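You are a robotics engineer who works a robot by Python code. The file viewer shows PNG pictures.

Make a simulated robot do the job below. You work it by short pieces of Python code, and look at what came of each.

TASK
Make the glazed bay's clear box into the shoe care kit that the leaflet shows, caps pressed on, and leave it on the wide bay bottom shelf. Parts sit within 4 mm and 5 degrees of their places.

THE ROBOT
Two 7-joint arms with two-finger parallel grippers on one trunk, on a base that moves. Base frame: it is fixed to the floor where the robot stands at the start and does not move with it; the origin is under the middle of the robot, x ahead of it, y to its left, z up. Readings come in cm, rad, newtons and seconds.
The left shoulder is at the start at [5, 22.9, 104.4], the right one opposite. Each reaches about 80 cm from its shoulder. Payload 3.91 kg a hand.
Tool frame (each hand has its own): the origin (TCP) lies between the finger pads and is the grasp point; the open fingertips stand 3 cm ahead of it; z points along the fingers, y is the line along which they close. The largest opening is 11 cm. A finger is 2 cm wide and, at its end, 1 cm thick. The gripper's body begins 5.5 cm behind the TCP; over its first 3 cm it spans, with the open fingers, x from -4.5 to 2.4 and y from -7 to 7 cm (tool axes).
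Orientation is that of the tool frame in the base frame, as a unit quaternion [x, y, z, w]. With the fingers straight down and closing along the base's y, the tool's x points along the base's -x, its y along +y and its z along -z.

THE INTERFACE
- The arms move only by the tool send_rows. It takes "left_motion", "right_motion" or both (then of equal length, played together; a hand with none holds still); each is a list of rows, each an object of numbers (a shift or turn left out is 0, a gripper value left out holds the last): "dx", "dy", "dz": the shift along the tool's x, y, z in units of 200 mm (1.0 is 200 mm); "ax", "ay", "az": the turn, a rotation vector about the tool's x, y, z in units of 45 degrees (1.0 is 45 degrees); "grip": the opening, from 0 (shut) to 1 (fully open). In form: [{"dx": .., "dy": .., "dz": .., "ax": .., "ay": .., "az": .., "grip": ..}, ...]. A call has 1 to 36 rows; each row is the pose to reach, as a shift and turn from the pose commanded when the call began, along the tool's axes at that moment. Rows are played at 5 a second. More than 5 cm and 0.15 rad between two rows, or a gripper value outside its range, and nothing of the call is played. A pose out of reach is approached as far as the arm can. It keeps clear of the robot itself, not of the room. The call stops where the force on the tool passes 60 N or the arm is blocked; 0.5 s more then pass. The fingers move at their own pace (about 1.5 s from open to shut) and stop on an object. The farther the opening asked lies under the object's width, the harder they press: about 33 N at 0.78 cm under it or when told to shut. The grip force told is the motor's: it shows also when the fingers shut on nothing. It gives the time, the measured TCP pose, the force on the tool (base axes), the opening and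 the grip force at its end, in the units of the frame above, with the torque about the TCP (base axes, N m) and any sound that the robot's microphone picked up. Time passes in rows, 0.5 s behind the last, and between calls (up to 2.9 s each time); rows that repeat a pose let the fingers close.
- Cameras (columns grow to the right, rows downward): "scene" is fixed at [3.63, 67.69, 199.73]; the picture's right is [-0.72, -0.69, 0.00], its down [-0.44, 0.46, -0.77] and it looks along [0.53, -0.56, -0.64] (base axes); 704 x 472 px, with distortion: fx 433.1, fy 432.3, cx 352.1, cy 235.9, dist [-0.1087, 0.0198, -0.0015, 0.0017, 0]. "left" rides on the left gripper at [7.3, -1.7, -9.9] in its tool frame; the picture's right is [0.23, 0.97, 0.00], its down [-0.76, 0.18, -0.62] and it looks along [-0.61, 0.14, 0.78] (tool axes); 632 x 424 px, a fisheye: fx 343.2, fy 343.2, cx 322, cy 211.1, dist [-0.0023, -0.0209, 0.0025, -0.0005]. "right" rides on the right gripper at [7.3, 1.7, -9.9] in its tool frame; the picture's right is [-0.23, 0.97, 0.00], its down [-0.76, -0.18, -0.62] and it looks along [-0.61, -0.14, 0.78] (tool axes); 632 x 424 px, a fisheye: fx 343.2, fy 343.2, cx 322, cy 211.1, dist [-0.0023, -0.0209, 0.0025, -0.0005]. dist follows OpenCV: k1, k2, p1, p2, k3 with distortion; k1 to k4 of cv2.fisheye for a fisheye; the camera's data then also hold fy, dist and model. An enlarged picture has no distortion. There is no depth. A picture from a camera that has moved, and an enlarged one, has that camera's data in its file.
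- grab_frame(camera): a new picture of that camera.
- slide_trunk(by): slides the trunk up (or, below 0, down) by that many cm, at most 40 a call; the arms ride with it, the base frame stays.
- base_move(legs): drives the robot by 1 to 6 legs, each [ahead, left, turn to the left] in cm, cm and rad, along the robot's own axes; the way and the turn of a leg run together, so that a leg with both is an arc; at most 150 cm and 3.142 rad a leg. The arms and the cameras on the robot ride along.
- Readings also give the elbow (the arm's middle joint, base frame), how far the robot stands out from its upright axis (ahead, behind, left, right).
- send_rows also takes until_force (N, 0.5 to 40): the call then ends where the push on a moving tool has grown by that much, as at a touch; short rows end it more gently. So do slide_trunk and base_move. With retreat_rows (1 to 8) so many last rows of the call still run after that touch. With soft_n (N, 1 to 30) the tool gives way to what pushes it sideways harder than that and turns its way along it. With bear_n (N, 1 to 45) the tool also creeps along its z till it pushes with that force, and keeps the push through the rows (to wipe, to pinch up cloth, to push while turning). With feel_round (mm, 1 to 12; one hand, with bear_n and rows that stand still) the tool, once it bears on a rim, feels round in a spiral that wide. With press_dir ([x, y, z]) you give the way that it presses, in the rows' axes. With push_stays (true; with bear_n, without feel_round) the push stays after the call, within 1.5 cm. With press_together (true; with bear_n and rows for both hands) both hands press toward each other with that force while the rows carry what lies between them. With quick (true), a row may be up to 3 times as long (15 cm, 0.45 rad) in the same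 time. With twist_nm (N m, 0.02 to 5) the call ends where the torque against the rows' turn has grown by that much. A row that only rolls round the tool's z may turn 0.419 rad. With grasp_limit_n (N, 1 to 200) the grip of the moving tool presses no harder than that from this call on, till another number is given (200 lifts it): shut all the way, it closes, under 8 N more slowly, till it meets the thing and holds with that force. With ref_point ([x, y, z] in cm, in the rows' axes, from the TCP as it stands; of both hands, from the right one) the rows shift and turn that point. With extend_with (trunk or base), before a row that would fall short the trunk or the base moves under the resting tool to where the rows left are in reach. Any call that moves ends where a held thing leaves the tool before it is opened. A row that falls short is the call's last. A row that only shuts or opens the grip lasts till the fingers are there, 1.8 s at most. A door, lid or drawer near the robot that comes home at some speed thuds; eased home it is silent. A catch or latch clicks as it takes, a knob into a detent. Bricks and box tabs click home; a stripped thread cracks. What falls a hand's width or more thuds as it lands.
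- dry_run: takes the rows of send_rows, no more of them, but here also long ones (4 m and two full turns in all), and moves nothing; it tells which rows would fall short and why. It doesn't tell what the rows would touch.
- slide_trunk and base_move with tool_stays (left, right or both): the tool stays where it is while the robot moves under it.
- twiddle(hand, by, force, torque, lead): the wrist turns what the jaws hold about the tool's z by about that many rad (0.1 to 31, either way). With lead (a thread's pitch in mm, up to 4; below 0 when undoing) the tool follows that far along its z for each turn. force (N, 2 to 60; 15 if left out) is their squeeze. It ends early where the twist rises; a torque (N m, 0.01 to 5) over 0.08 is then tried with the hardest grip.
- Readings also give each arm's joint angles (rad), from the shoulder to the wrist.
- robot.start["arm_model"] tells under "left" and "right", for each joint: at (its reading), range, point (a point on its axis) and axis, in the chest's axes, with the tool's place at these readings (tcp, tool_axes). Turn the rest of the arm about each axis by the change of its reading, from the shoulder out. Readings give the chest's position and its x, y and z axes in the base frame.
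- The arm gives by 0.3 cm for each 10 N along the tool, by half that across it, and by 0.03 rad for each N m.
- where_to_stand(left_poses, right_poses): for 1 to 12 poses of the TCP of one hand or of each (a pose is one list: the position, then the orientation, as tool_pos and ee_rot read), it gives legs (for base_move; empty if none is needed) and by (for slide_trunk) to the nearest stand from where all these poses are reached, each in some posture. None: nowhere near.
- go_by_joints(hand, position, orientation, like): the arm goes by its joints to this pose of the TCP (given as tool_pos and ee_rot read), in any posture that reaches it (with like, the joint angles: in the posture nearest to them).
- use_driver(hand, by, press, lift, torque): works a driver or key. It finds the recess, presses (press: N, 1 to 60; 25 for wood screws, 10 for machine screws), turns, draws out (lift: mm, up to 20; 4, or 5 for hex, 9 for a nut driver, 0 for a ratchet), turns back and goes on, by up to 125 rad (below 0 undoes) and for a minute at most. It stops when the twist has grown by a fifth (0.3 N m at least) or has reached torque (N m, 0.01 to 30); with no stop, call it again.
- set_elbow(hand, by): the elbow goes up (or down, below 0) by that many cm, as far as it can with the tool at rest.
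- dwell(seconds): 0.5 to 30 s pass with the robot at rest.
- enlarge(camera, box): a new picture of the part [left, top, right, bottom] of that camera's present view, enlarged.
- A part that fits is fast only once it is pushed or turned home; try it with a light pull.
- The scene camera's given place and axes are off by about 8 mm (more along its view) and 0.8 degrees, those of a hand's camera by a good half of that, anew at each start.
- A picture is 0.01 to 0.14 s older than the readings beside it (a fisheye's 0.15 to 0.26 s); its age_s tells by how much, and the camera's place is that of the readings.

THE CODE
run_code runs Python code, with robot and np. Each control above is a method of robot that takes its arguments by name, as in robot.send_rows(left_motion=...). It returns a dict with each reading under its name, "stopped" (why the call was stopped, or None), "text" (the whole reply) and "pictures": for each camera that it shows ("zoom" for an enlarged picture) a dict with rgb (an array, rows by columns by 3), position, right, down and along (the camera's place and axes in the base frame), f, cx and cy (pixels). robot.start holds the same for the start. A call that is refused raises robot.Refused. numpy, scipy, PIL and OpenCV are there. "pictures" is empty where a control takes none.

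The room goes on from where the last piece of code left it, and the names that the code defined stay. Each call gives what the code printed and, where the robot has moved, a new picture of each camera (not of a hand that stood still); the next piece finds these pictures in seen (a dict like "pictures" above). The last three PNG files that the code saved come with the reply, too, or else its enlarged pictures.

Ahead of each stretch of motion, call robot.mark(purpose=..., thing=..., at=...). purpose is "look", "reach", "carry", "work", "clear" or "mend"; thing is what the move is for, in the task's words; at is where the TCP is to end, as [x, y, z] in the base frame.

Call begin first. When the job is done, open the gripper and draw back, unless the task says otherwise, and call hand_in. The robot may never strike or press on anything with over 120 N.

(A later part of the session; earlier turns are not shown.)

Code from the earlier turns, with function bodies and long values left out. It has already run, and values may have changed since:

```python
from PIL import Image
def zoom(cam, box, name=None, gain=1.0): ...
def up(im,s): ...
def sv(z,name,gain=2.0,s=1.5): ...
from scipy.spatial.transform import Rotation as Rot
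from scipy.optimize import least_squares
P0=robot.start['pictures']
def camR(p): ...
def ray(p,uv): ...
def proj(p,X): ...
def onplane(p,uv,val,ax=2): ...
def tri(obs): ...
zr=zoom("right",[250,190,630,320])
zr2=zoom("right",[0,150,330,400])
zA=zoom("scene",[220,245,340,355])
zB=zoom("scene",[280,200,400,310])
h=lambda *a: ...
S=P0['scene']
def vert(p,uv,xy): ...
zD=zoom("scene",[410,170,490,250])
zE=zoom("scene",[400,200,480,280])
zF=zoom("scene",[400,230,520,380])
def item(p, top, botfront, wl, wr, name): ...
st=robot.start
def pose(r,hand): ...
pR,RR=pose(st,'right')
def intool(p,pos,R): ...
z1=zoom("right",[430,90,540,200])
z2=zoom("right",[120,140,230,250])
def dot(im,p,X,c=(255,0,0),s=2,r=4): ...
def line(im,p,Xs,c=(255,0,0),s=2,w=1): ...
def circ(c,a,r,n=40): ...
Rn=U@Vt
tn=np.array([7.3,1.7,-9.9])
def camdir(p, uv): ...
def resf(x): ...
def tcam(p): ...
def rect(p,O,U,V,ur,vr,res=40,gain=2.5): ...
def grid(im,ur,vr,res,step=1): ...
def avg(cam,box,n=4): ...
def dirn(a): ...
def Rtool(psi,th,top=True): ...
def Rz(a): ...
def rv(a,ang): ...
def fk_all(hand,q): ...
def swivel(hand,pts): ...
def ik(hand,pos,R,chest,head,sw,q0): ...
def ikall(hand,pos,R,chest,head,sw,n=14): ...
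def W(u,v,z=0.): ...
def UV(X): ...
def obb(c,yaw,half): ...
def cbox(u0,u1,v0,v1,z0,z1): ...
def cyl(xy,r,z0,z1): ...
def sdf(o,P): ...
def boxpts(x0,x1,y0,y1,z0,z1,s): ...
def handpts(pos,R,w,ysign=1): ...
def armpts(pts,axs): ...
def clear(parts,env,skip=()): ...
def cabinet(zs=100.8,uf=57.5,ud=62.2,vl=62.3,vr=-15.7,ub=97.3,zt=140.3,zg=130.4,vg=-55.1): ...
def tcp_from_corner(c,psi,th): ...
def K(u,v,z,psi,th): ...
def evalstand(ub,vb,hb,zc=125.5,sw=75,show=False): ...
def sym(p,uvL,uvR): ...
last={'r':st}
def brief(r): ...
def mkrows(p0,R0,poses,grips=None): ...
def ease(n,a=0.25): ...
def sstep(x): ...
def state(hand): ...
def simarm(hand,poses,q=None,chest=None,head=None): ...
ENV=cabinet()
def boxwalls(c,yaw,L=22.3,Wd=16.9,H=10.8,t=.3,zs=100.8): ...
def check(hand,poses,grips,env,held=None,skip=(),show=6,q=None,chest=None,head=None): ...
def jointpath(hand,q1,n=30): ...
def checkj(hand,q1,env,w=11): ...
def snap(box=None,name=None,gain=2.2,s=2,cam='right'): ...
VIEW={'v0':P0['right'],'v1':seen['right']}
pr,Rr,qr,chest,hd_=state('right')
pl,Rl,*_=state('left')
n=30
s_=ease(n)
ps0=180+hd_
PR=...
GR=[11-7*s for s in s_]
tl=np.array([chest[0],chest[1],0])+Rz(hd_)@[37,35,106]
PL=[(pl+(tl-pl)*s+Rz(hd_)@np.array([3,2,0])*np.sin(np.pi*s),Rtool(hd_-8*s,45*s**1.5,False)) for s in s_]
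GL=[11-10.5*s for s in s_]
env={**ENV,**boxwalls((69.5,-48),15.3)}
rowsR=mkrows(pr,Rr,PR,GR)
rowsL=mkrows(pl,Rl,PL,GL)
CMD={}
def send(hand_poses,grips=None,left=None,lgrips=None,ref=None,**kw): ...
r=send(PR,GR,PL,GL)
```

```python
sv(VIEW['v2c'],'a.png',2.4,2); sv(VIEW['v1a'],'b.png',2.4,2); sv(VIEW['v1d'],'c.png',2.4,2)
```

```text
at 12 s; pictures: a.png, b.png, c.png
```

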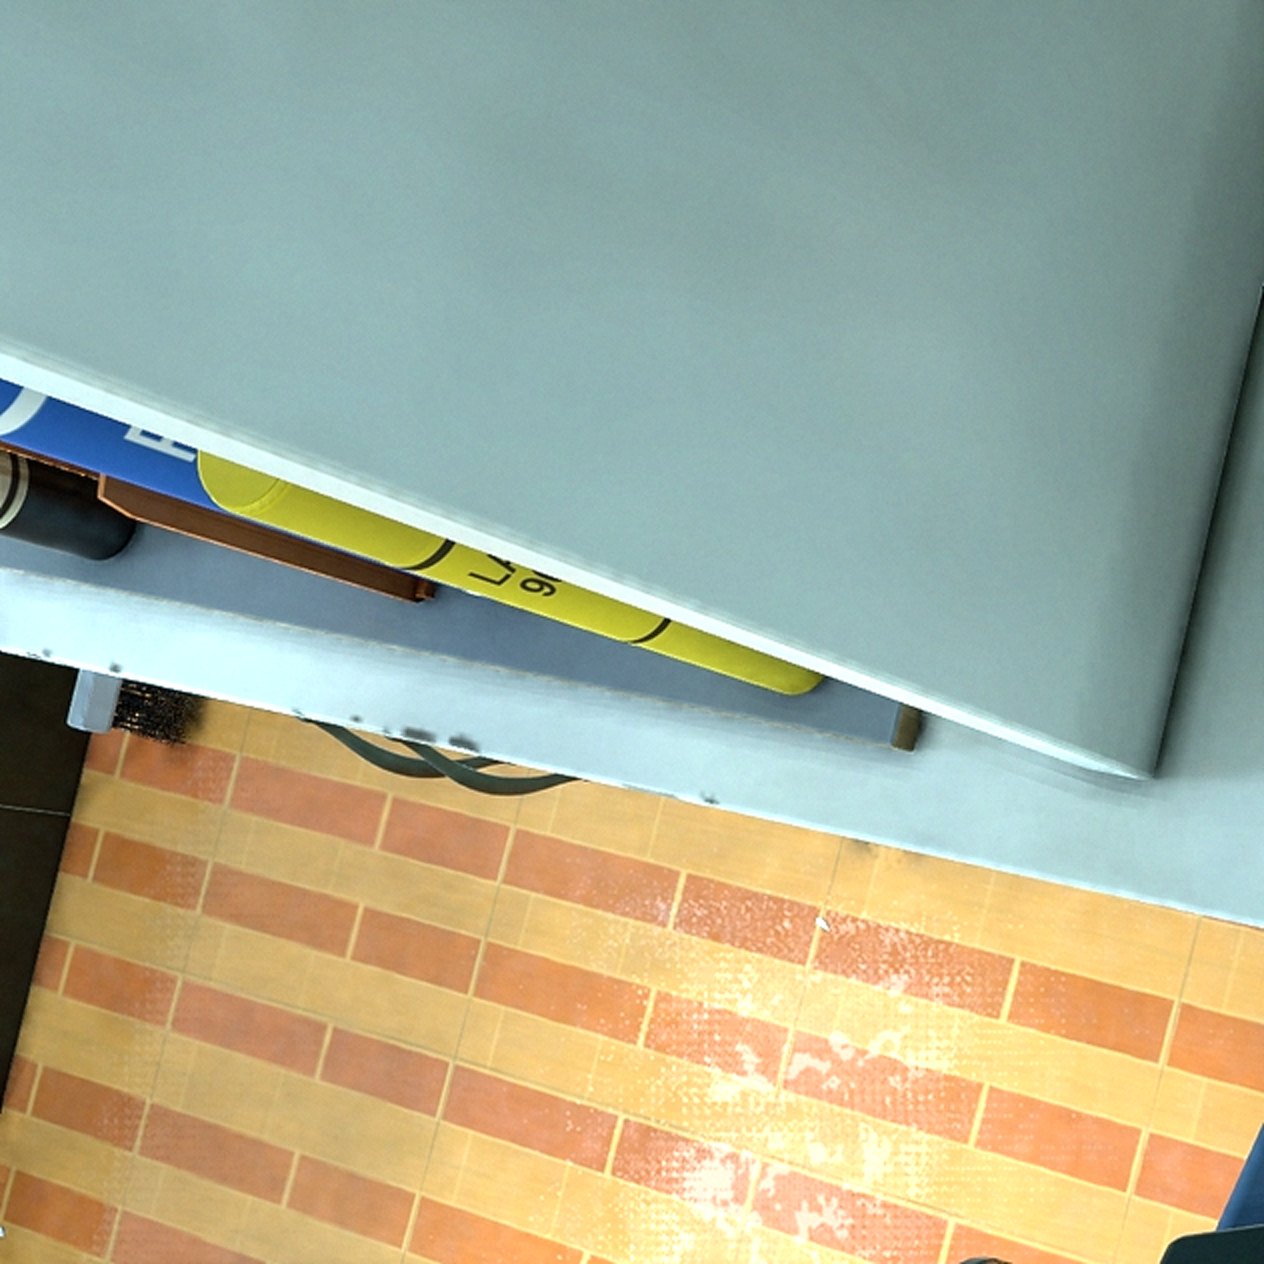

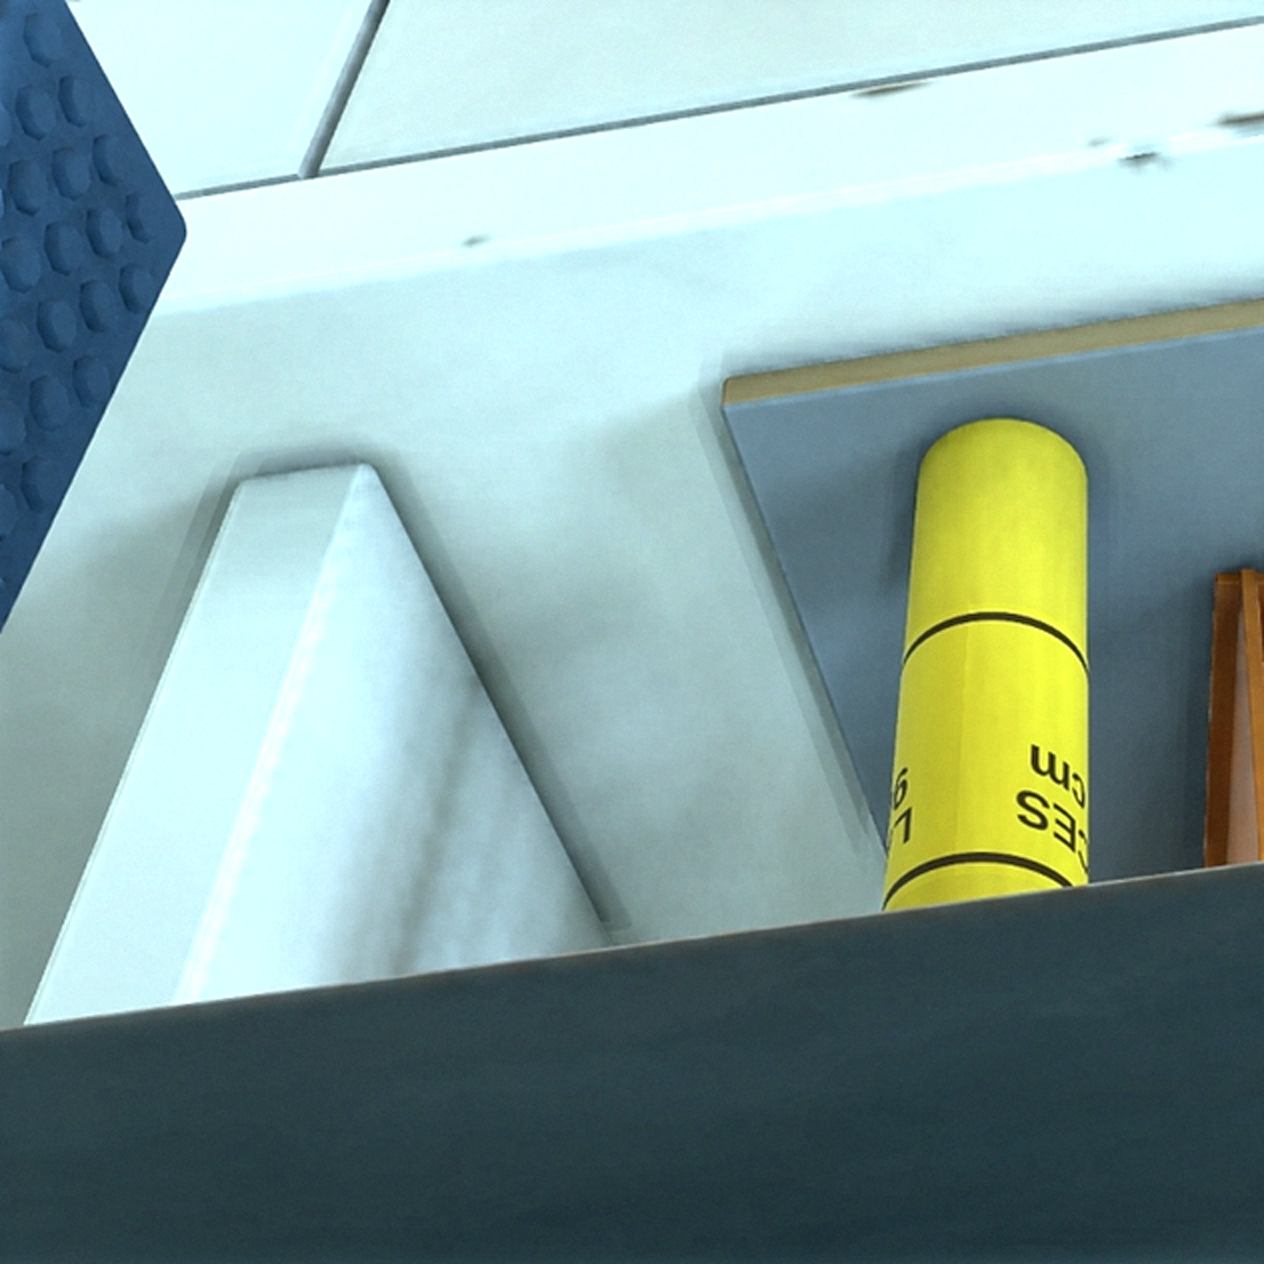

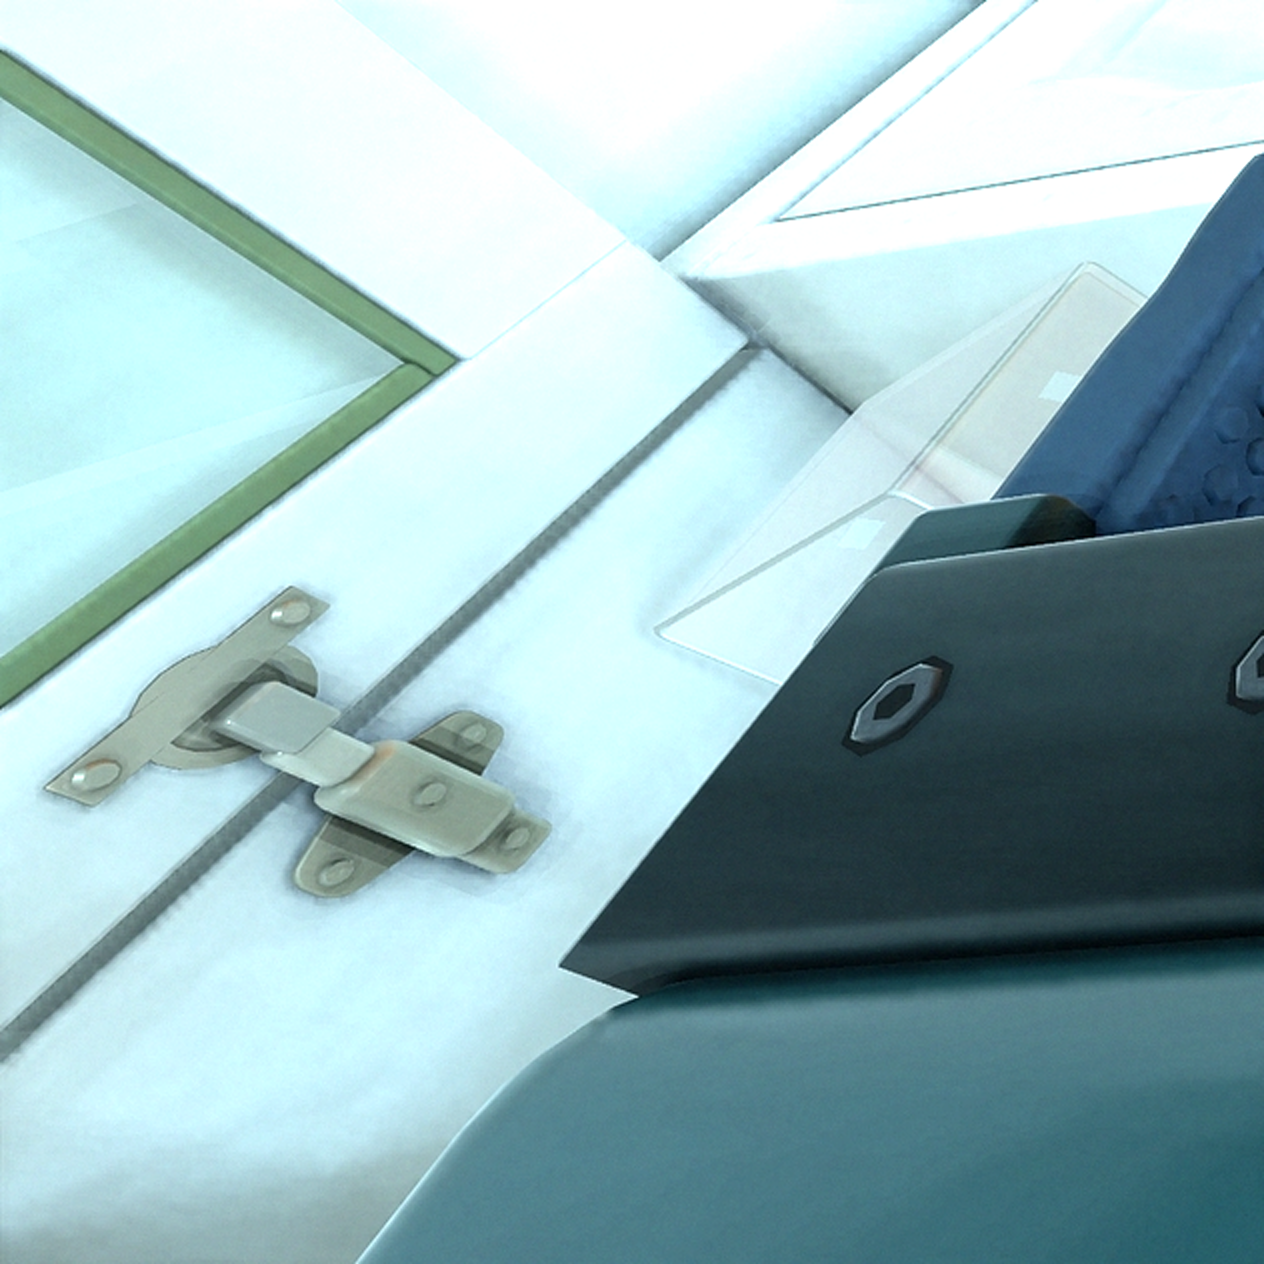

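```python
DEL={'scene':np.zeros(6),'right':np.zeros(6),'left':np.zeros(6)}
def applyd(p,d,e=None):
    R=camR(p); U,_,Vt=np.linalg.svd(R); R=U@Vt
    t=np.array(p['position'],float)+R.T@d[3:]; R=Rot.from_rotvec(d[:3]).as_matrix()@R
    if e is not None: t=t+e[3:]; R=R@Rot.from_rotvec(e[:3]).as_matrix().T
    q=dict(p); q['position']=t; q['right'],q['down'],q['along']=R; return q
def fix(p,cam='right'): return applyd(p,DEL[cam])
def toolfromcam(p,cam='right'):
    # nominal tool pose from a hand picture's own data
    R=camR(p); U,_,Vt=np.linalg.svd(R); R=U@Vt; Rt=R.T@Rn; return np.array(p['position'])-Rt@tn,Rt
V=VIEW
print(toolfromcam(V['v2'])[0],state('right')[0],np.degrees(Rot.from_matrix(toolfromcam(V['v2'])[1].T@state('right')[1]).as_rotvec()))
print(toolfromcam(P0['right'])[0],pR,np.degrees(Rot.from_matrix(toolfromcam(P0['right'])[1].T@RR).as_rotvec()))
OBS=[]
def ob(name,*lst,sig=1.5):
    for p,cam,stop,uv in lst: OBS.append((name,p,cam,stop,camdir(p,h(*uv)),sig/p['f']))
sc=lambda p,*uv:(p,'scene',None,uv)
rc=lambda p,stop,*uv:(p,'right',stop,uv)
ob('matFRt',sc(zB,1209,646),rc(zr,0,229,560),rc(V['v1a'],1,723,408),rc(V['v2c'],2,892,748),sig=1)
ob('matFRb',sc(zB,1210,657),rc(V['v1a'],1,724,380),rc(V['v2c'],2,913,751))
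ob('matFLt',sc(zA,708,925),rc(zr,0,1083,501),sig=1)
ob('divL',sc(zB,1325,565),rc(zr,0,113,569),rc(V['v1a'],1,368,463),sig=2)
ob('divR',sc(zB,1368,536),rc(zr,0,72,572),rc(V['v1a'],1,237,481),rc(V['v2c'],2,1156,778),sig=2)
ob('chip1',sc(zE,396,923),rc(V['v1a'],1,475,241),rc(V['v2c'],2,709,799))
ob('hsm',sc(zD,1118,104),rc(V['v1d'],1,430,793),rc(V['v2b'],2,1058,703))
ob('hse',sc(zD,1043,53),rc(V['v1d'],1,515,838),rc(V['v2b'],2,1205,352))
ob('dst',sc(zD,1333,125),rc(V['v1d'],1,93,776),rc(zr2,0,436,429))
ob('green',sc(V['s2'],911,735),rc(V['v1d'],1,462,362),rc(zr2,0,570,243))
ob('doorc',sc(V['s2'],741,790),rc(V['v1d'],1,748,340),rc(V['v2b'],2,279,1047),sig=3)
ob('rimFL',sc(zD,866,549),rc(V['v1d'],1,890,495),rc(V['v2a'],2,520,1096),sig=2)
ob('rimFR',sc(zD,1027,260),rc(V['v1d'],1,656,630),rc(V['v2b'],2,604,706),sig=2)
# finger edges seen by the right camera: (pic, pts, side, kind, width)
FL=[(z1,[h(248,470),h(237,790)],1,'tip',11),(z1,[h(262,850),h(512,1245)],1,'-x',11),(z1,[h(262,455),h(940,1260)],1,'+x',11),
    (z2,[h(864,378),h(1030,682)],-1,'tip',11),(z2,[h(1028,718),h(777,1260)],-1,'-x',11),(z2,[h(838,385),h(272,1260)],-1,'+x',11),
    (V['v2a'],[h(307,917),h(371,1096)],-1,'tip',4.0),(V['v2a'],[h(369,1135),h(349,1255)],-1,'-x',4.0),(V['v2a'],[h(806,816),h(882,1260)],1,'+x',4.0)]
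# tool points seen by the scene camera: (pic, tool pose, stop, point, uv)
t2=toolfromcam(V['v2'])
TP=[(V['s2'],t2,2,[1,-3,3],h(527,620)),(V['s2'],t2,2,[-1,-3,3],h(562,671)),(V['s2'],t2,2,[1,2.05,3],h(570,547)),
    (zF,pose(st,'left'),None,[-1,6.5,3],h(526,742)),(zF,pose(st,'left'),None,[1,6.5,3],h(580,778))]
PTS={}; STOP={}
def BA(fsig=1.5,verbose=True):
    names=sorted({o[0] for o in OBS}); stops=sorted({o[3] for o in OBS if o[3] is not None},key=str)
    for nme in names:
        if nme not in PTS:
            A=np.zeros((3,3));b=np.zeros(3)
            for o in OBS:
                if o[0]==nme:
                    q=fix(o[1],o[2]); d=o[4]@camR(q); M=np.eye(3)-np.outer(d,d); A+=M; b+=M@q['position']
            PTS[nme]=np.linalg.solve(A+1e-9*np.eye(3),b)
    x0=np.r_[DEL['scene'],DEL['right'],DEL['left'],.04,.97,2.97,np.concatenate([STOP.get(s,np.zeros(6)) for s in stops]),np.concatenate([PTS[k] for k in names])]
    def un(x):
        D={'scene':x[:6],'right':x[6:12],'left':x[12:18]}; g=x[18:21]; E={s:x[21+6*i:27+6*i] for i,s in enumerate(stops)}; o=21+6*len(stops)
        return D,g,E,{k:x[o+3*i:o+3*i+3] for i,k in enumerate(names)}
    def f(x,split=False):
        D,g,E,X=un(x); r=[]; cache={}
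        for nme,p,cam,stop,cd,sg in OBS:
            if (cam,stop) not in cache: q=applyd(p,D[cam],E.get(stop)); cache[(cam,stop)]=(camR(q),q['position'])
            R,t=cache[(cam,stop)]; c=R@(X[nme]-t); r.append((c[:2]/c[2]-cd[:2]/cd[2])/sg)
        r=np.concatenate(r); R=Rot.from_rotvec(D['right'][:3]).as_matrix()@Rn; t=tn+Rn.T@D['right'][3:]; r2=[]
        for p,uvs,sd,kind,w in FL:
            P=np.array([{'tip':0,'+x':g[1],'-x':-g[1]}[kind],sd*(w/2+g[0]),g[2]]); d=[1,0,0] if kind=='tip' else [0,0,1]
            nn=np.cross(P-t,d); nn/=np.linalg.norm(nn)
            for uv in uvs: r2.append((camdir(p,uv)@R)@nn*1376/fsig)
        r3=[]
        for p,(tp,tR),stop,P,uv in TP:
            Xw=tp+tR@np.array(P,float)+(E[stop][3:] if stop in E else 0); r3.append((proj(applyd(p,D['scene']),Xw)-uv)/2.0)
        pr_=np.r_[D['scene']/([.01]*3+[.7]*3),D['right']/([.006]*3+[.4]*3),D['left']/([.006]*3+[.4]*3),(g-[.04,.97,2.97])/.05,np.concatenate([E[s]/([.0015]*3+[.08]*3) for s in stops])]
        ex=np.array(EXTRA(D,X,E))
        if split: return r,np.array(r2),np.concatenate(r3),ex
        return np.r_[r,r2,np.concatenate(r3),pr_,ex]
    s=least_squares(f,x0,loss='soft_l1',f_scale=2,x_scale='jac',max_nfev=40); D,g,E,X=un(s.x); DEL.update(D); STOP.update(E); PTS.update(X)
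    sd=np.sqrt(np.diag(np.linalg.inv(s.jac.T@s.jac)))
    for i,k in enumerate(D): print(k,np.degrees(D[k][:3]).round(2),D[k][3:].round(2),'+-',np.degrees(sd[6*i:6*i+3]).round(2),sd[6*i+3:6*i+6].round(2))
    print('right cam in tool',tn+Rn.T@D['right'][3:],'g',g)
    r,r2,r3,ex=f(s.x,True); print('rms',r.std(),r2.round(1),r3.round(1),ex.round(1))
    for o,e in zip(OBS,r.reshape(-1,2)):
        if np.abs(e).max()>2: print('  big',o[0],o[2],o[3],e.round(1))
    if verbose:
        for k in E: print('stop',k,np.degrees(E[k][:3]).round(2),E[k][3:].round(2))
        for k in X: print(k,X[k].round(2),UV(X[k]).round(2))
def EXTRA(D,X,E): return [(X['matFRt'][2]-X['matFLt'][2])/.02,(X['rimFL'][2]-X['rimFR'][2])/.05,(X['divL'][2]-X['divR'][2])/.05,(X['divL'][2]-X['matFRb'][2])/.08]
BA()
```

```text
[ 53.79  -43.831 118.961] [ 53.72 -43.79 118.9 ] [ 0.143 -0.087  0.049]
[ 33.549 -10.391 124.427] [ 33.64 -10.42 124.47] [ 0.032 -0.013 -0.087]
scene [ 0.56 -0.06 -0.35] [ 0.09 -0.11 -1.1 ] +- [0.18 0.13 0.15] [0.29 0.42 0.44]
right [-0.06  0.34  0.85] [0.2  0.01 1.  ] +- [0.12 0.1  0.09] [0.03 0.04 0.06]
left [-0. -0.  0.] [0. 0. 0.] +- [0.34 0.34 0.34] [0.4 0.4 0.4]
right cam in tool [ 6.645  1.752 -9.126] g [0.038 0.978 2.935]
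rms 5.276302436179992 [ 0.4  0.2 -0.2  0.1 -1.9  2.3  0.8  0.5 -1.2  0.7  0.1  0.6 -0.8 -1.8 -0.5  1.5  3.4 -5.8] [ 0.3  1.1  0.6 -0.5  0.4  0.3  0.5  0.1 -0.6 -0.1] [-0.   0.1  0.2 -0.3]
  big chip1 scene None [ 7.9 -3.3]
  big chip1 right 1 [18.1  0.5]
  big chip1 right 2 [ 1.4 43.1]
stop 0 [ 0.06 -0.08  0.12] [0.11 0.09 0.02]
stop 1 [-0.08  0.06 -0.03] [-0.02 -0.06 -0.03]
stop 2 [-0.01  0.03  0.  ] [-0.06 -0.03  0.  ]
chip1 [ 52.64 -12.41 105.07] [ 53.51  -7.87 105.07]
divL [ 59.52 -19.99  99.99] [ 61.01 -14.83  99.99]
divR [ 59.25 -22.53  99.98] [ 60.96 -17.39  99.98]
doorc [ 54.32 -58.39 100.69] [ 59.11 -53.54 100.69]
dst [ 50.89 -57.38 119.86] [ 55.61 -52.82 119.86]
green [ 48.2  -57.25 107.19] [ 52.91 -52.93 107.19]
hse [ 60.71 -58.35 117.64] [ 65.48 -52.95 117.64]
hsm [ 57.43 -57.41 117.65] [ 62.13 -52.29 117.65]
matFLt [ 64.37  32.45 100.76] [ 61.37  37.83 100.76]
matFRb [ 59.59 -12.98 100.01] [ 60.48  -7.85 100.01]
matFRt [ 59.57 -12.91 100.76] [ 60.45  -7.78 100.76]
rimFL [ 55.1  -41.78 110.98] [ 58.47 -36.92 110.98]
rimFR [ 59.37 -57.97 110.97] [ 64.1  -52.69 110.97]
at 12 s; pictures: none, as the robot has not moved
```

```python
OBS[:]=[o for o in OBS if o[0]!='chip1']; FL[:]=FL[:-1]
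BA(verbose=False)
for k in('divL','matFRt','matFLt','rimFL','rimFR'): print(k,PTS[k].round(2))
a=fix(V['v2a']); b=fix(V['v2b']); zr_=PTS['rimFL'][2]
Lw=onplane(a,[h(356,5),h(515,1060)],zr_); Fw=np.array([onplane(a,h(600,1093),zr_),onplane(b,h(540,724),zr_)]); Rw=onplane(b,[h(462,5),h(606,670)],zr_)
ang=lambda d: np.degrees(np.arctan2(d[1],d[0]))
print('left',Lw,ang(Lw[0]-Lw[1]),'front',Fw,ang(Fw[0]-Fw[1])-90,'right',Rw,ang(Rw[0]-Rw[1]))
print('far floor corner',onplane(a,h(472,42),100.3),'near floor',onplane(a,h(640,1160),100.3))
s2=fix(V['s2'],'scene')
print('gshelf',UV(vert(s2,h(178,424),PTS['divR'])),UV(vert(s2,h(171,492),PTS['divR'])))
s2t=intool(s2,*t2)
print('rail end y=-6',onplane(s2t,[h(688,527),h(738,497),h(827,600),h(775,631),h(756,612),h(775,575)],-6.0,1))
print('housing end y=-5.8',onplane(s2t,[h(745,490),h(812,458),h(892,560),h(835,597)],-5.8,1))
print('side block x=-4.5',onplane(s2t,[h(858,609),h(940,567),h(966,517)],-4.5,0))
print('cam',onplane(s2t,[h(728,207),h(750,150),h(795,140),h(842,165),h(785,237)],1.7,1))
im=up(np.clip(V['s2']['rgb']*2.4,0,255).astype(np.uint8),2)
parts=handpts(*t2,4.0); _,_,q,chest,hd_=state('right'); pts,axs,_,_=fk_all('right',q); pts=pts@Rz(hd_).T+chest; axs=axs@Rz(hd_).T
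def wire(im,p,pos,R,x0,x1,y0,y1,z0,z1,c):
    C=np.array([[x,y,z] for x in(x0,x1) for y in(y0,y1) for z in(z0,z1)])@R.T+pos
    for i in range(8):
        for j in range(i):
            if bin(i^j).count('1')==1: line(im,p,C[[i,j]],c)
wire(im,s2,*t2,-4.5,-2.4,-3.5,3.5,-12,-6.5,(255,0,0)); wire(im,s2,*t2,-2,2,-6.2,6.2,-7.5,-5.3,(255,255,0))
for s in(-3.2,3.2): line(im,s2,circ(t2[0]-19*t2[1][:,2]+s*axs[5],axs[5],3.3),(0,255,0))
line(im,s2,circ(t2[0]+t2[1]@[8.2,1.9,-11.1],s2['along'],2.2),(255,0,255)); line(im,s2,circ(t2[0]+t2[1]@[0,0,-12.5],t2[1][:,2],3.6),(255,0,255))
Image.fromarray(im).save('a.png')
```

```text
scene [ 0.61 -0.06 -0.29] [-0.04 -0.2  -1.4 ] +- [0.19 0.13 0.15] [0.29 0.43 0.45]
right [-0.13  0.12  0.89] [0.14 0.03 0.92] +- [0.11 0.1  0.09] [0.03 0.04 0.06]
left [ 0. -0. -0.] [ 0. -0.  0.] +- [0.34 0.34 0.34] [0.4 0.4 0.4]
right cam in tool [ 6.688  1.696 -9.199] g [0.067 0.985 2.941]
rms 0.4664065144521994 [ 0.1  0.2  0.  -0.2 -1.8  0.8  0.4  0.4 -1.2  0.2  0.  -0.  -0.5 -1.2 -0.1  1.8] [ 0.3  1.2  0.6 -0.4  0.4  0.3  0.8 -0.3 -0.3 -0.6] [-0.1  0.3  0.2 -0.2]
divL [ 59.52 -19.99  99.97]
matFRt [ 59.58 -12.91 100.75]
matFLt [ 64.37  32.65 100.75]
rimFL [ 55.15 -41.73 110.98]
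rimFR [ 59.46 -58.02 110.96]
left [[ 68.936 -38.031 110.977]
 [ 55.62  -41.637 110.977]] 15.154591769381522 front [[ 55.315 -42.72  110.977]
 [ 59.166 -57.227 110.977]] 14.869777861982158 right [[ 70.343 -55.357 110.977]
 [ 60.034 -58.04  110.977]] 14.591341828184337
far floor corner [ 76.933 -36.206 100.3  ] near floor [ 55.39  -41.912 100.3  ]
gshelf [ 60.987 -17.38  132.231] [ 60.943 -17.413 129.832]
rail end y=-6 [[ 2.346 -6.    -5.719]
 [ 2.433 -6.    -7.727]
 [-1.96  -6.    -7.899]
 [-2.095 -6.    -5.807]
 [-1.232 -6.    -5.705]
 [-0.424 -6.    -7.037]]
housing end y=-5.8 [[  2.459  -5.8    -7.951]
 [  2.337  -5.8   -10.398]
 [ -1.832  -5.8   -10.366]
 [ -2.066  -5.8    -8.066]]
side block x=-4.5 [[-4.5   -1.202 -5.839]
 [-4.5   -1.152 -8.981]
 [-4.5    1.884 -9.154]]
cam [[  8.612   1.7    -9.439]
 [  9.834   1.7   -11.207]
 [  9.349   1.7   -12.58 ]
 [  7.869   1.7   -13.286]
 [  6.796   1.7   -10.325]]
at 12 s; pictures: a.png
```

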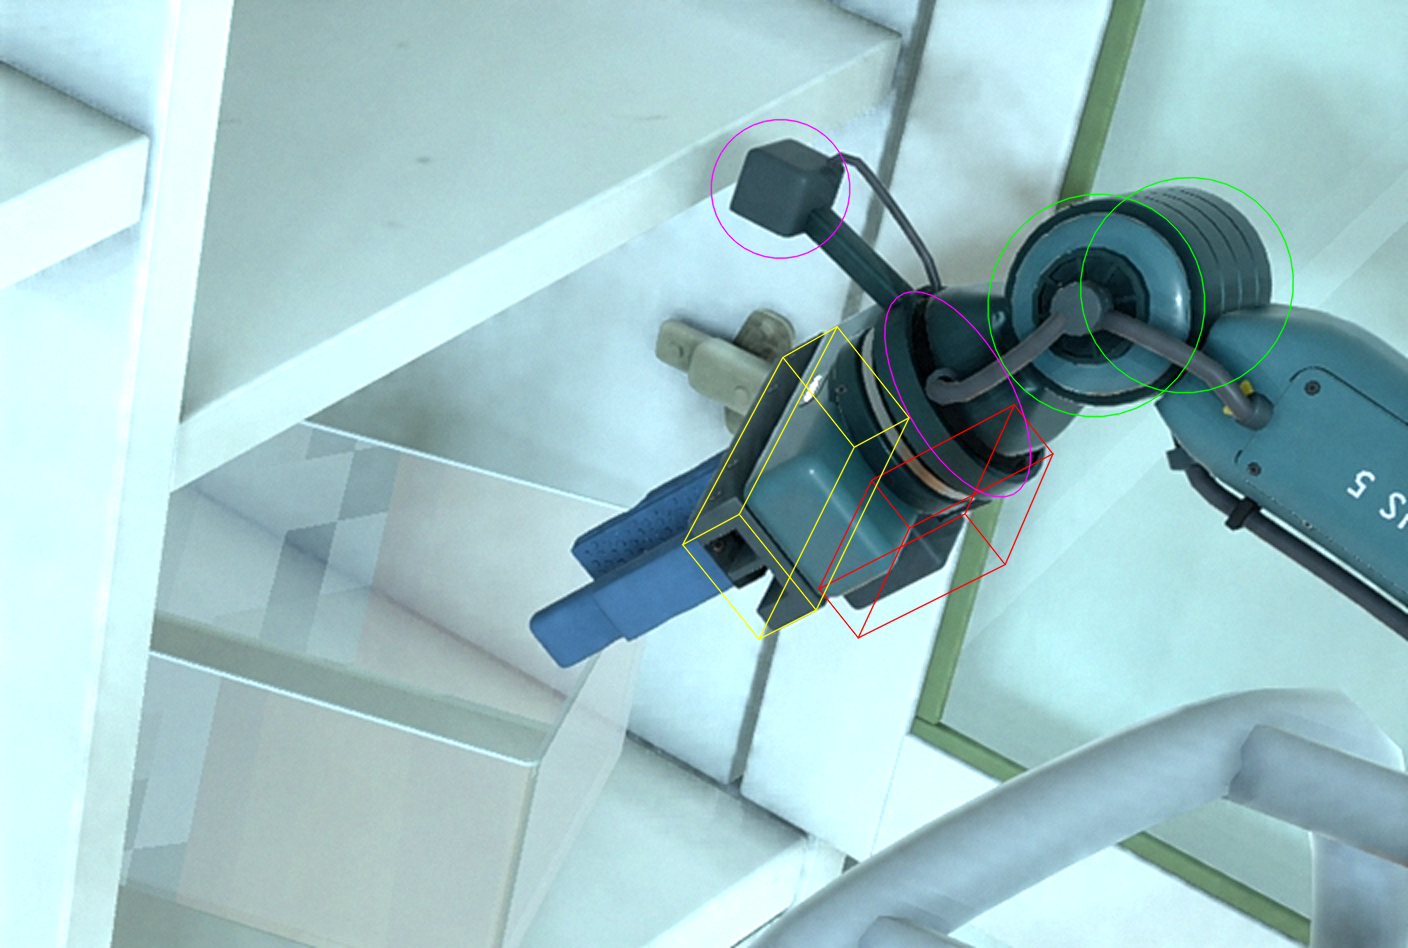

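```python
g1=intool(fix(V['s1'],'scene'),*toolfromcam(V['v1']))
print('s1',onplane(g1,[[230,197],[227,226],[249,186]],-4.5,0))
g0=intool(fix(zF,'scene'),*pose(st,'left')); print('left hand',onplane(g0,[h(572,362),h(561,428),h(612,322)],-4.5,0))
g0=intool(fix(zD,'scene'),*pose(st,'right')); print('right start',onplane(g0,[h(889,737),h(868,840),h(965,670)],-4.5,0))
sv(V['s1']['rgb'][120:360,170:460],'a.png',3,4)
Sf=fix(S,'scene'); Zs=100.0; Z=100.75
m1,m2=PTS['matFRt'],PTS['matFLt']; print('mat heading',ang(m2-m1)-90)
fe=onplane(Sf,[h(410,845),h(655,680),h(838,552)],Zs); print('front edge',fe,ang(fe[0]-fe[2])-90)
zH=avg('scene',[150,340,250,440],2); sv(zH,'b.png',2.4,2)
zI=avg('scene',[110,260,200,330],2); sv(zI,'c.png',2.4,2)
```

```text
s1 [[-4.5    1.59  -9.468]
 [-4.5    1.552 -7.281]
 [-4.5   -0.021 -9.368]]
left hand [[-4.5    1.604 -9.237]
 [-4.5    1.517 -5.949]
 [-4.5   -0.659 -9.369]]
right start [[-4.5    1.752 -9.258]
 [-4.5    1.677 -6.391]
 [-4.5   -1.193 -9.289]]
mat heading -6.001099247427547
front edge [[ 62.543  58.391 100.   ]
 [ 58.684  20.18  100.   ]
 [ 55.127 -17.779 100.   ]] -5.560866676300591
at 12 s; pictures: a.png, b.png, c.png
```

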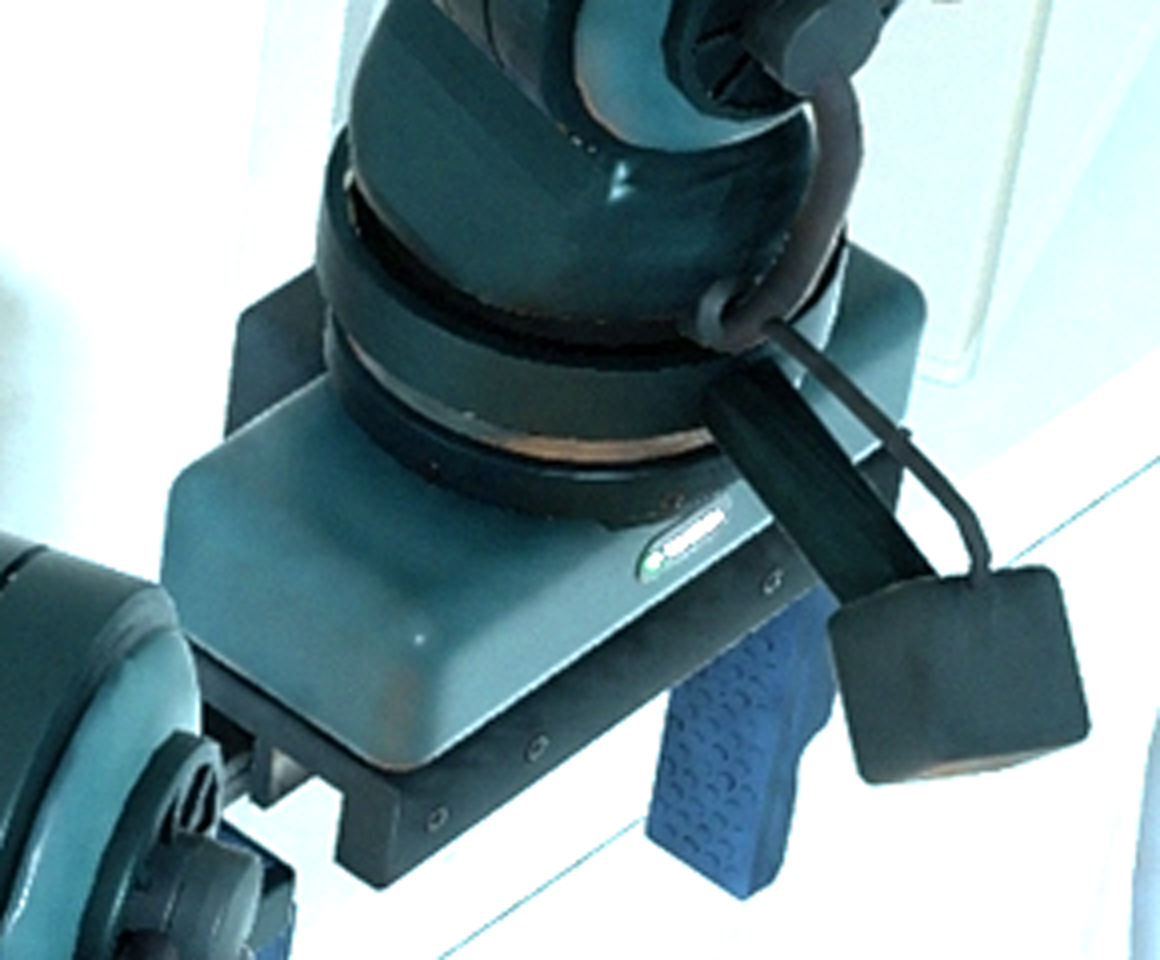

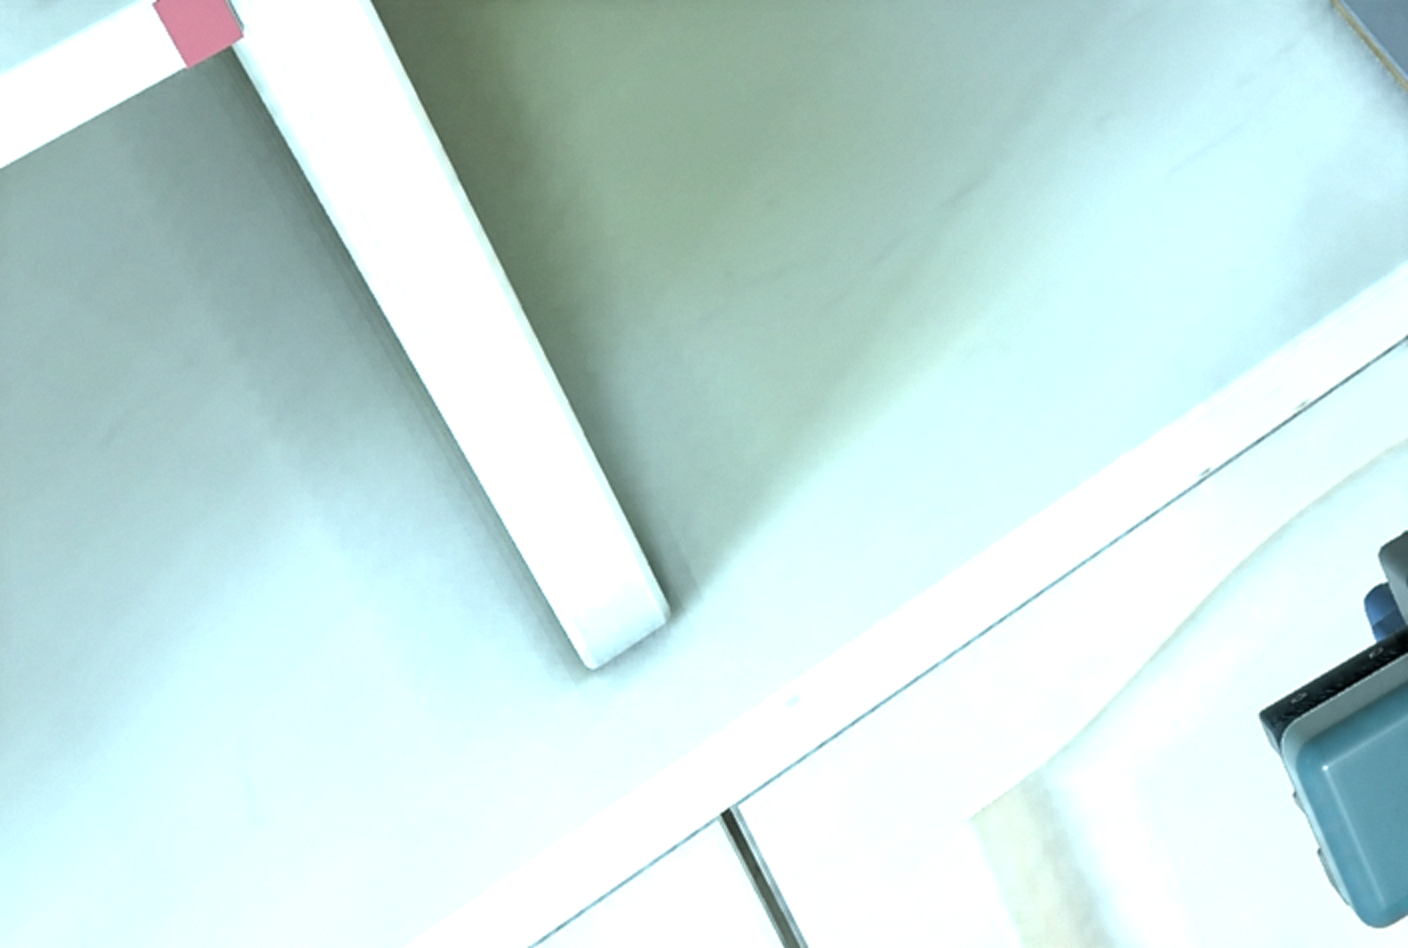

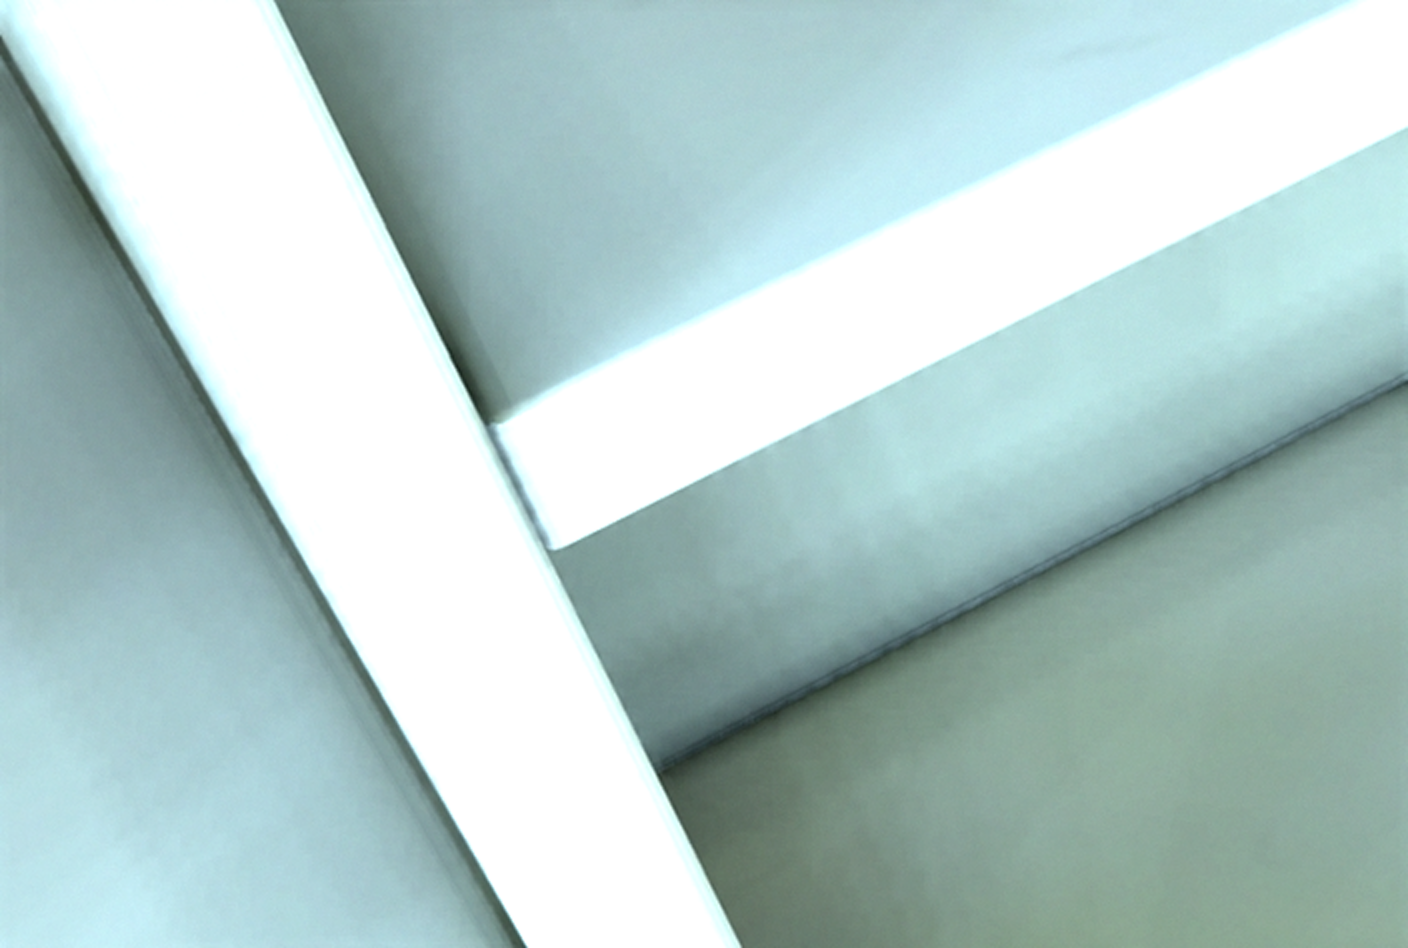

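```python
Hf,If=fix(zH,'scene'),fix(zI,'scene')
dl=onplane(Hf,h(671,620),Zs); print('left div',dl, 'heading',ang(dl-PTS['divL'])-90)
CA=ang(dl-PTS['divL'])-90; RC=Rz(CA)
print('divs',UV(dl),UV(PTS['divL']),UV(PTS['divR']),'mat',UV(m1),UV(m2),UV(onplane(fix(zA,'scene'),h(233,368),Z)))
print('edge',UV(onplane(Hf,[h(410,945),h(1400,265)],Zs)),UV(onplane(fix(V['v2c']),[h(1250,922),h(650,785)],Zs)))
print('back',UV(onplane(If,[h(662,770),h(1400,382)],Zs)),UV(onplane(fix(zB,'scene'),h(740,147),Zs)))
def onu(p,uv,u):
    d=UV(ray(p,uv));o=UV(p['position']); return o+d*(u-o[0])/d[0]
ud=UV(dl)[0]
for u in(ud,ud+.5): print('upper edge',onu(If,h(555,550),u),onu(If,h(1400,132),u),onu(If,h(497,424),u),onu(fix(zB,'scene'),h(700,27),u),onu(fix(V['s2'],'scene'),h(138,222),u))
print('gshelf',onu(s2,h(171,492),ud),onu(s2,h(893,92),ud),'side',UV(onplane(fix(zD,'scene'),[h(670,336),h(1005,528)],Zs)),UV(PTS['green']),UV(PTS['hsm']))
```

```text
left div [ 67.657  57.83  100.   ] heading -5.966800801179446
divs [ 61.279  64.55  100.   ] [ 61.279 -13.698  99.972] [ 61.291 -16.249  99.963] mat [ 60.598  -6.645 100.752] [ 60.625  39.166 100.753] [ 92.509  39.158 100.75 ]
edge [[ 57.34   73.652 100.   ]
 [ 57.405  42.79  100.   ]] [[ 57.315 -20.871 100.   ]
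 [ 57.548   3.927 100.   ]]
back [[ 96.633  62.159 100.   ]
 [ 96.692  43.973 100.   ]] [ 96.447 -13.535 100.   ]
upper edge [ 61.279  64.313 140.293] [ 61.279  51.356 140.23 ] [ 61.279  64.267 142.921] [ 61.279  16.45  140.154] [ 61.279 -13.246 140.206]
upper edge [ 61.779  64.282 139.83 ] [ 61.779  51.226 139.768] [ 61.779  64.236 142.479] [ 61.779  16.053 139.69 ] [ 61.779 -13.87  139.743]
gshelf [ 61.279 -16.305 129.808] [ 61.279 -52.919 129.966] side [[ 78.765 -52.913 100.   ]
 [ 64.627 -52.765 100.   ]] [ 53.987 -52.03  107.108] [ 63.213 -51.257 117.565]
at 12 s; pictures: none, as the robot has not moved
```

```python
ENV=cabinet(zs=100.0,uf=57.35,ud=61.3,vl=64.5,vr=-13.7,ub=96.5,zt=139.7,zg=129.5,vg=-52.8)
ENV['door']=cbox(15,61.3,-56,-51.8,100,220); ENV['hinge']=cbox(55,68,-53,-50.8,114,121); ENV['mat']=cbox(60.6,92.5,-6.65,39.16,100,100.75)
FING=np.vstack([boxpts(-1,1,0,1,.3,3,.25),boxpts(-1,1,0,1.5,-4.5,.3,.3),boxpts(-1.35,1.35,0,1.5,-5.5,-4.4,.5)])
BODY=np.vstack([boxpts(-2.4,2.4,-6.1,6.1,-10.6,-5.5,.35),boxpts(-4.5,-2.4,-1.8,1.8,-9.4,-5.6,.35)])
def handpts(pos,R,w,ysign=1):
    F=np.vstack([FING+[0,w/2,0],(FING+[0,w/2,0])*[1,-1,1]])
    sp=np.array([[0,0,-11.5,3.5],[0,0,-13,3.6],[0,0,-15,3.2],[0,0,-19,3.0],[8.2,1.9*ysign,-11.1,2.0],[6,1.4*ysign,-12.6,1.5],[4.2,1*ysign,-13.6,1.5]])
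    return {'finger':(F@R.T+pos,0),'body':(BODY@R.T+pos,0),'flange':(sp[:4,:3]@R.T+pos,sp[:4,3]),'cam':(sp[4:,:3]@R.T+pos,sp[4:,3])}
def armpts(pts,axs):
    E,Wr,Sh=pts[3],pts[5],pts[1]; t=np.linspace(0,1,16)[:,None]
    wr=np.vstack([circ(Wr+s*axs[5],axs[5],r,20) for s,r in((-3.1,3.1),(0,3.1),(3.1,3.1),(-4.5,1.2),(4.5,1.2))])
    return {'wrist':(wr,0),'fore':(Wr+(E-Wr)*t,3.4+1.2*t[:,0]),'elbow':(np.array([E+axs[3]*s for s in(-2,2)]),5.0),'upper':(E+(Sh-E)*t,5.0)}
def boxwalls(c,yaw,L=22.3,Wd=17.0,H=11.0,t=.25,zs=100.0):
    R=Rz(yaw); c=np.array([c[0],c[1],zs])
    return {'wF':obb(c+R@[-L/2+t/2,0,H/2],yaw,[t/2,Wd/2,H/2]),'wB':obb(c+R@[L/2-t/2,0,H/2],yaw,[t/2,Wd/2,H/2]),
            'wL':obb(c+R@[0,Wd/2-t/2,H/2],yaw,[L/2,t/2,H/2]),'wR':obb(c+R@[0,-Wd/2+t/2,H/2],yaw,[L/2,t/2,H/2])}
KA=0.33
def route(wps,v=3.0,acc=0.7,blend=3.0,vend=0.0):
    """wps: rows [x,y,z,psi,theta,grip(,blend)] of the finger's lower corner -> poses, grips"""
    bl=[w[6] if len(w)>6 else blend for w in wps]; A=np.array([w[:6] for w in wps],float)*[1,1,1,KA,KA,1]
    nrm=lambda d:np.linalg.norm(d[...,:5],axis=-1)
    pts=[A[0]]
    for i in range(1,len(A)-1):
        la,lb=nrm(A[i]-A[i-1]),nrm(A[i+1]-A[i]); r=min(bl[i],la*(.5 if i>1 else .95),lb*(.5 if i<len(A)-2 else .95))
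        a=A[i]+(A[i-1]-A[i])*r/la; b=A[i]+(A[i+1]-A[i])*r/lb
        for t in np.linspace(0,1,15): pts.append((1-t)**2*a+2*t*(1-t)*A[i]+t*t*b)
    pts.append(A[-1]); pts=np.array(pts); d=np.r_[0,np.cumsum(nrm(np.diff(pts,axis=0))+1e-9)]
    s=np.linspace(0,d[-1],max(60,int(d[-1]/.08))); C=np.stack([np.interp(s,d,pts[:,k]) for k in range(6)],1); ds=s[1]-s[0]
    T=np.gradient(C[:,:3],ds,axis=0); from scipy.ndimage import gaussian_filter1d as gf
    kap=np.linalg.norm(np.gradient(gf(T,.3/ds,axis=0,mode='nearest'),ds,axis=0),axis=1)
    vv=np.minimum(v,np.sqrt(acc/np.maximum(kap,1e-6))); vv[0]=0; vv[-1]=vend
    for i in range(1,len(s)): vv[i]=min(vv[i],np.sqrt(vv[i-1]**2+2*acc*ds))
    for i in range(len(s)-2,-1,-1): vv[i]=min(vv[i],np.sqrt(vv[i+1]**2+2*acc*.7*ds))
    t=np.r_[0,np.cumsum(2*ds/(vv[1:]+vv[:-1]))]; n=int(np.ceil(t[-1])); tt=np.arange(1,n+1)*t[-1]/n
    X=np.stack([np.interp(tt,t,C[:,k]) for k in range(6)],1)/[1,1,1,KA,KA,1]
    return [tcp_from_corner(x[:3],x[3],x[4]) for x in X],list(X[:,5])
def here(w=None,psi=None):
    p,R=CMD.get('right',state('right')[:2]); ps=np.degrees(np.arctan2(R[0,1],-R[1,1])); 
    if psi is not None: ps+=360*np.round((psi-ps)/360)
    th=np.degrees(np.arctan2(R[2,0],-R[2,2])); return [*(p+R@[-1,0,3]),ps,th,last['r']['right_width'] if w is None else w]
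CMD.pop('right',None)
B0=np.array([55.62,-41.64,0])-dirn(15.0)*0.62
env={**ENV,**boxwalls(B0+dirn(15)*11.15+dirn(-75)*8.38,15.0)}
def bw(s,z,g=3.6): return [*(B0+dirn(15)*s+[0,0,z]),15.0,42,g]
print(here())
PR,GR=route([here(),bw(0.9,112.3),bw(4.2,108.6),bw(12.0,107.8)],v=2.0,blend=2.5)
check('right',PR,GR,env,show=9);
```

```text
[np.float64(54.942911733159264), np.float64(-43.44754453026679), np.float64(116.00393177840176), np.float64(15.428485881739677), np.float64(42.11272526631069), 4.0]
right n 12 err 0.00 sw [84, 87, 94, 101, 106, 108] 108 jm [0.63 1.07 0.31 0.99 1.61 0.93 2.5 ] qend [ 1.97  1.1  -2.21  1.21 -0.97  0.7  -0.5 ]
   [(0.75, 'cam', 'gshelf', 3), (0.85, 'body', 'wL', 11), (1.25, 'body', 'wF', 7), (1.35, 'finger', 'wF', 4), (1.67, 'finger', 'wL', 4), (2.52, 'wrist', 'gshelf', 11), (2.81, 'fore', 'gshelf', 11), (3.21, 'flange', 'gshelf', 11), (4.74, 'flange', 'wL', 11)]
at 12 s; pictures: none, as the robot has not moved
```

```python
r=send(PR,GR)
VIEW['v3']=snap(); VIEW['v3a']=snap([200,0,480,280],'a.png',2.4); VIEW['s3']=zoom('scene',[415,165,505,245]); sv(VIEW['s3'],'b.png',2.4,2)
```

```text
t 14.8 stop:None
  right [65.57, -38.92, 110.72] [0.925, 0.121, 0.356, -0.048] F [-0.2, -0.1, -0.5] T [-0.04, 0.01, 0.0] w 3.66 g 0.1 elbow [23.63, -38.81, 129.51] sw 107 q [1.932, 1.112, -2.143, 1.216, -1.016, 0.714, -0.476]
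  >> right joints allow a turn about the tool's z of: [3.665, -2.618]
  off aim [0.18 0.1  0.02] [ 0.18 -0.08 -0.04]
at 15 s; pictures: scene, right, a.png, b.png
```

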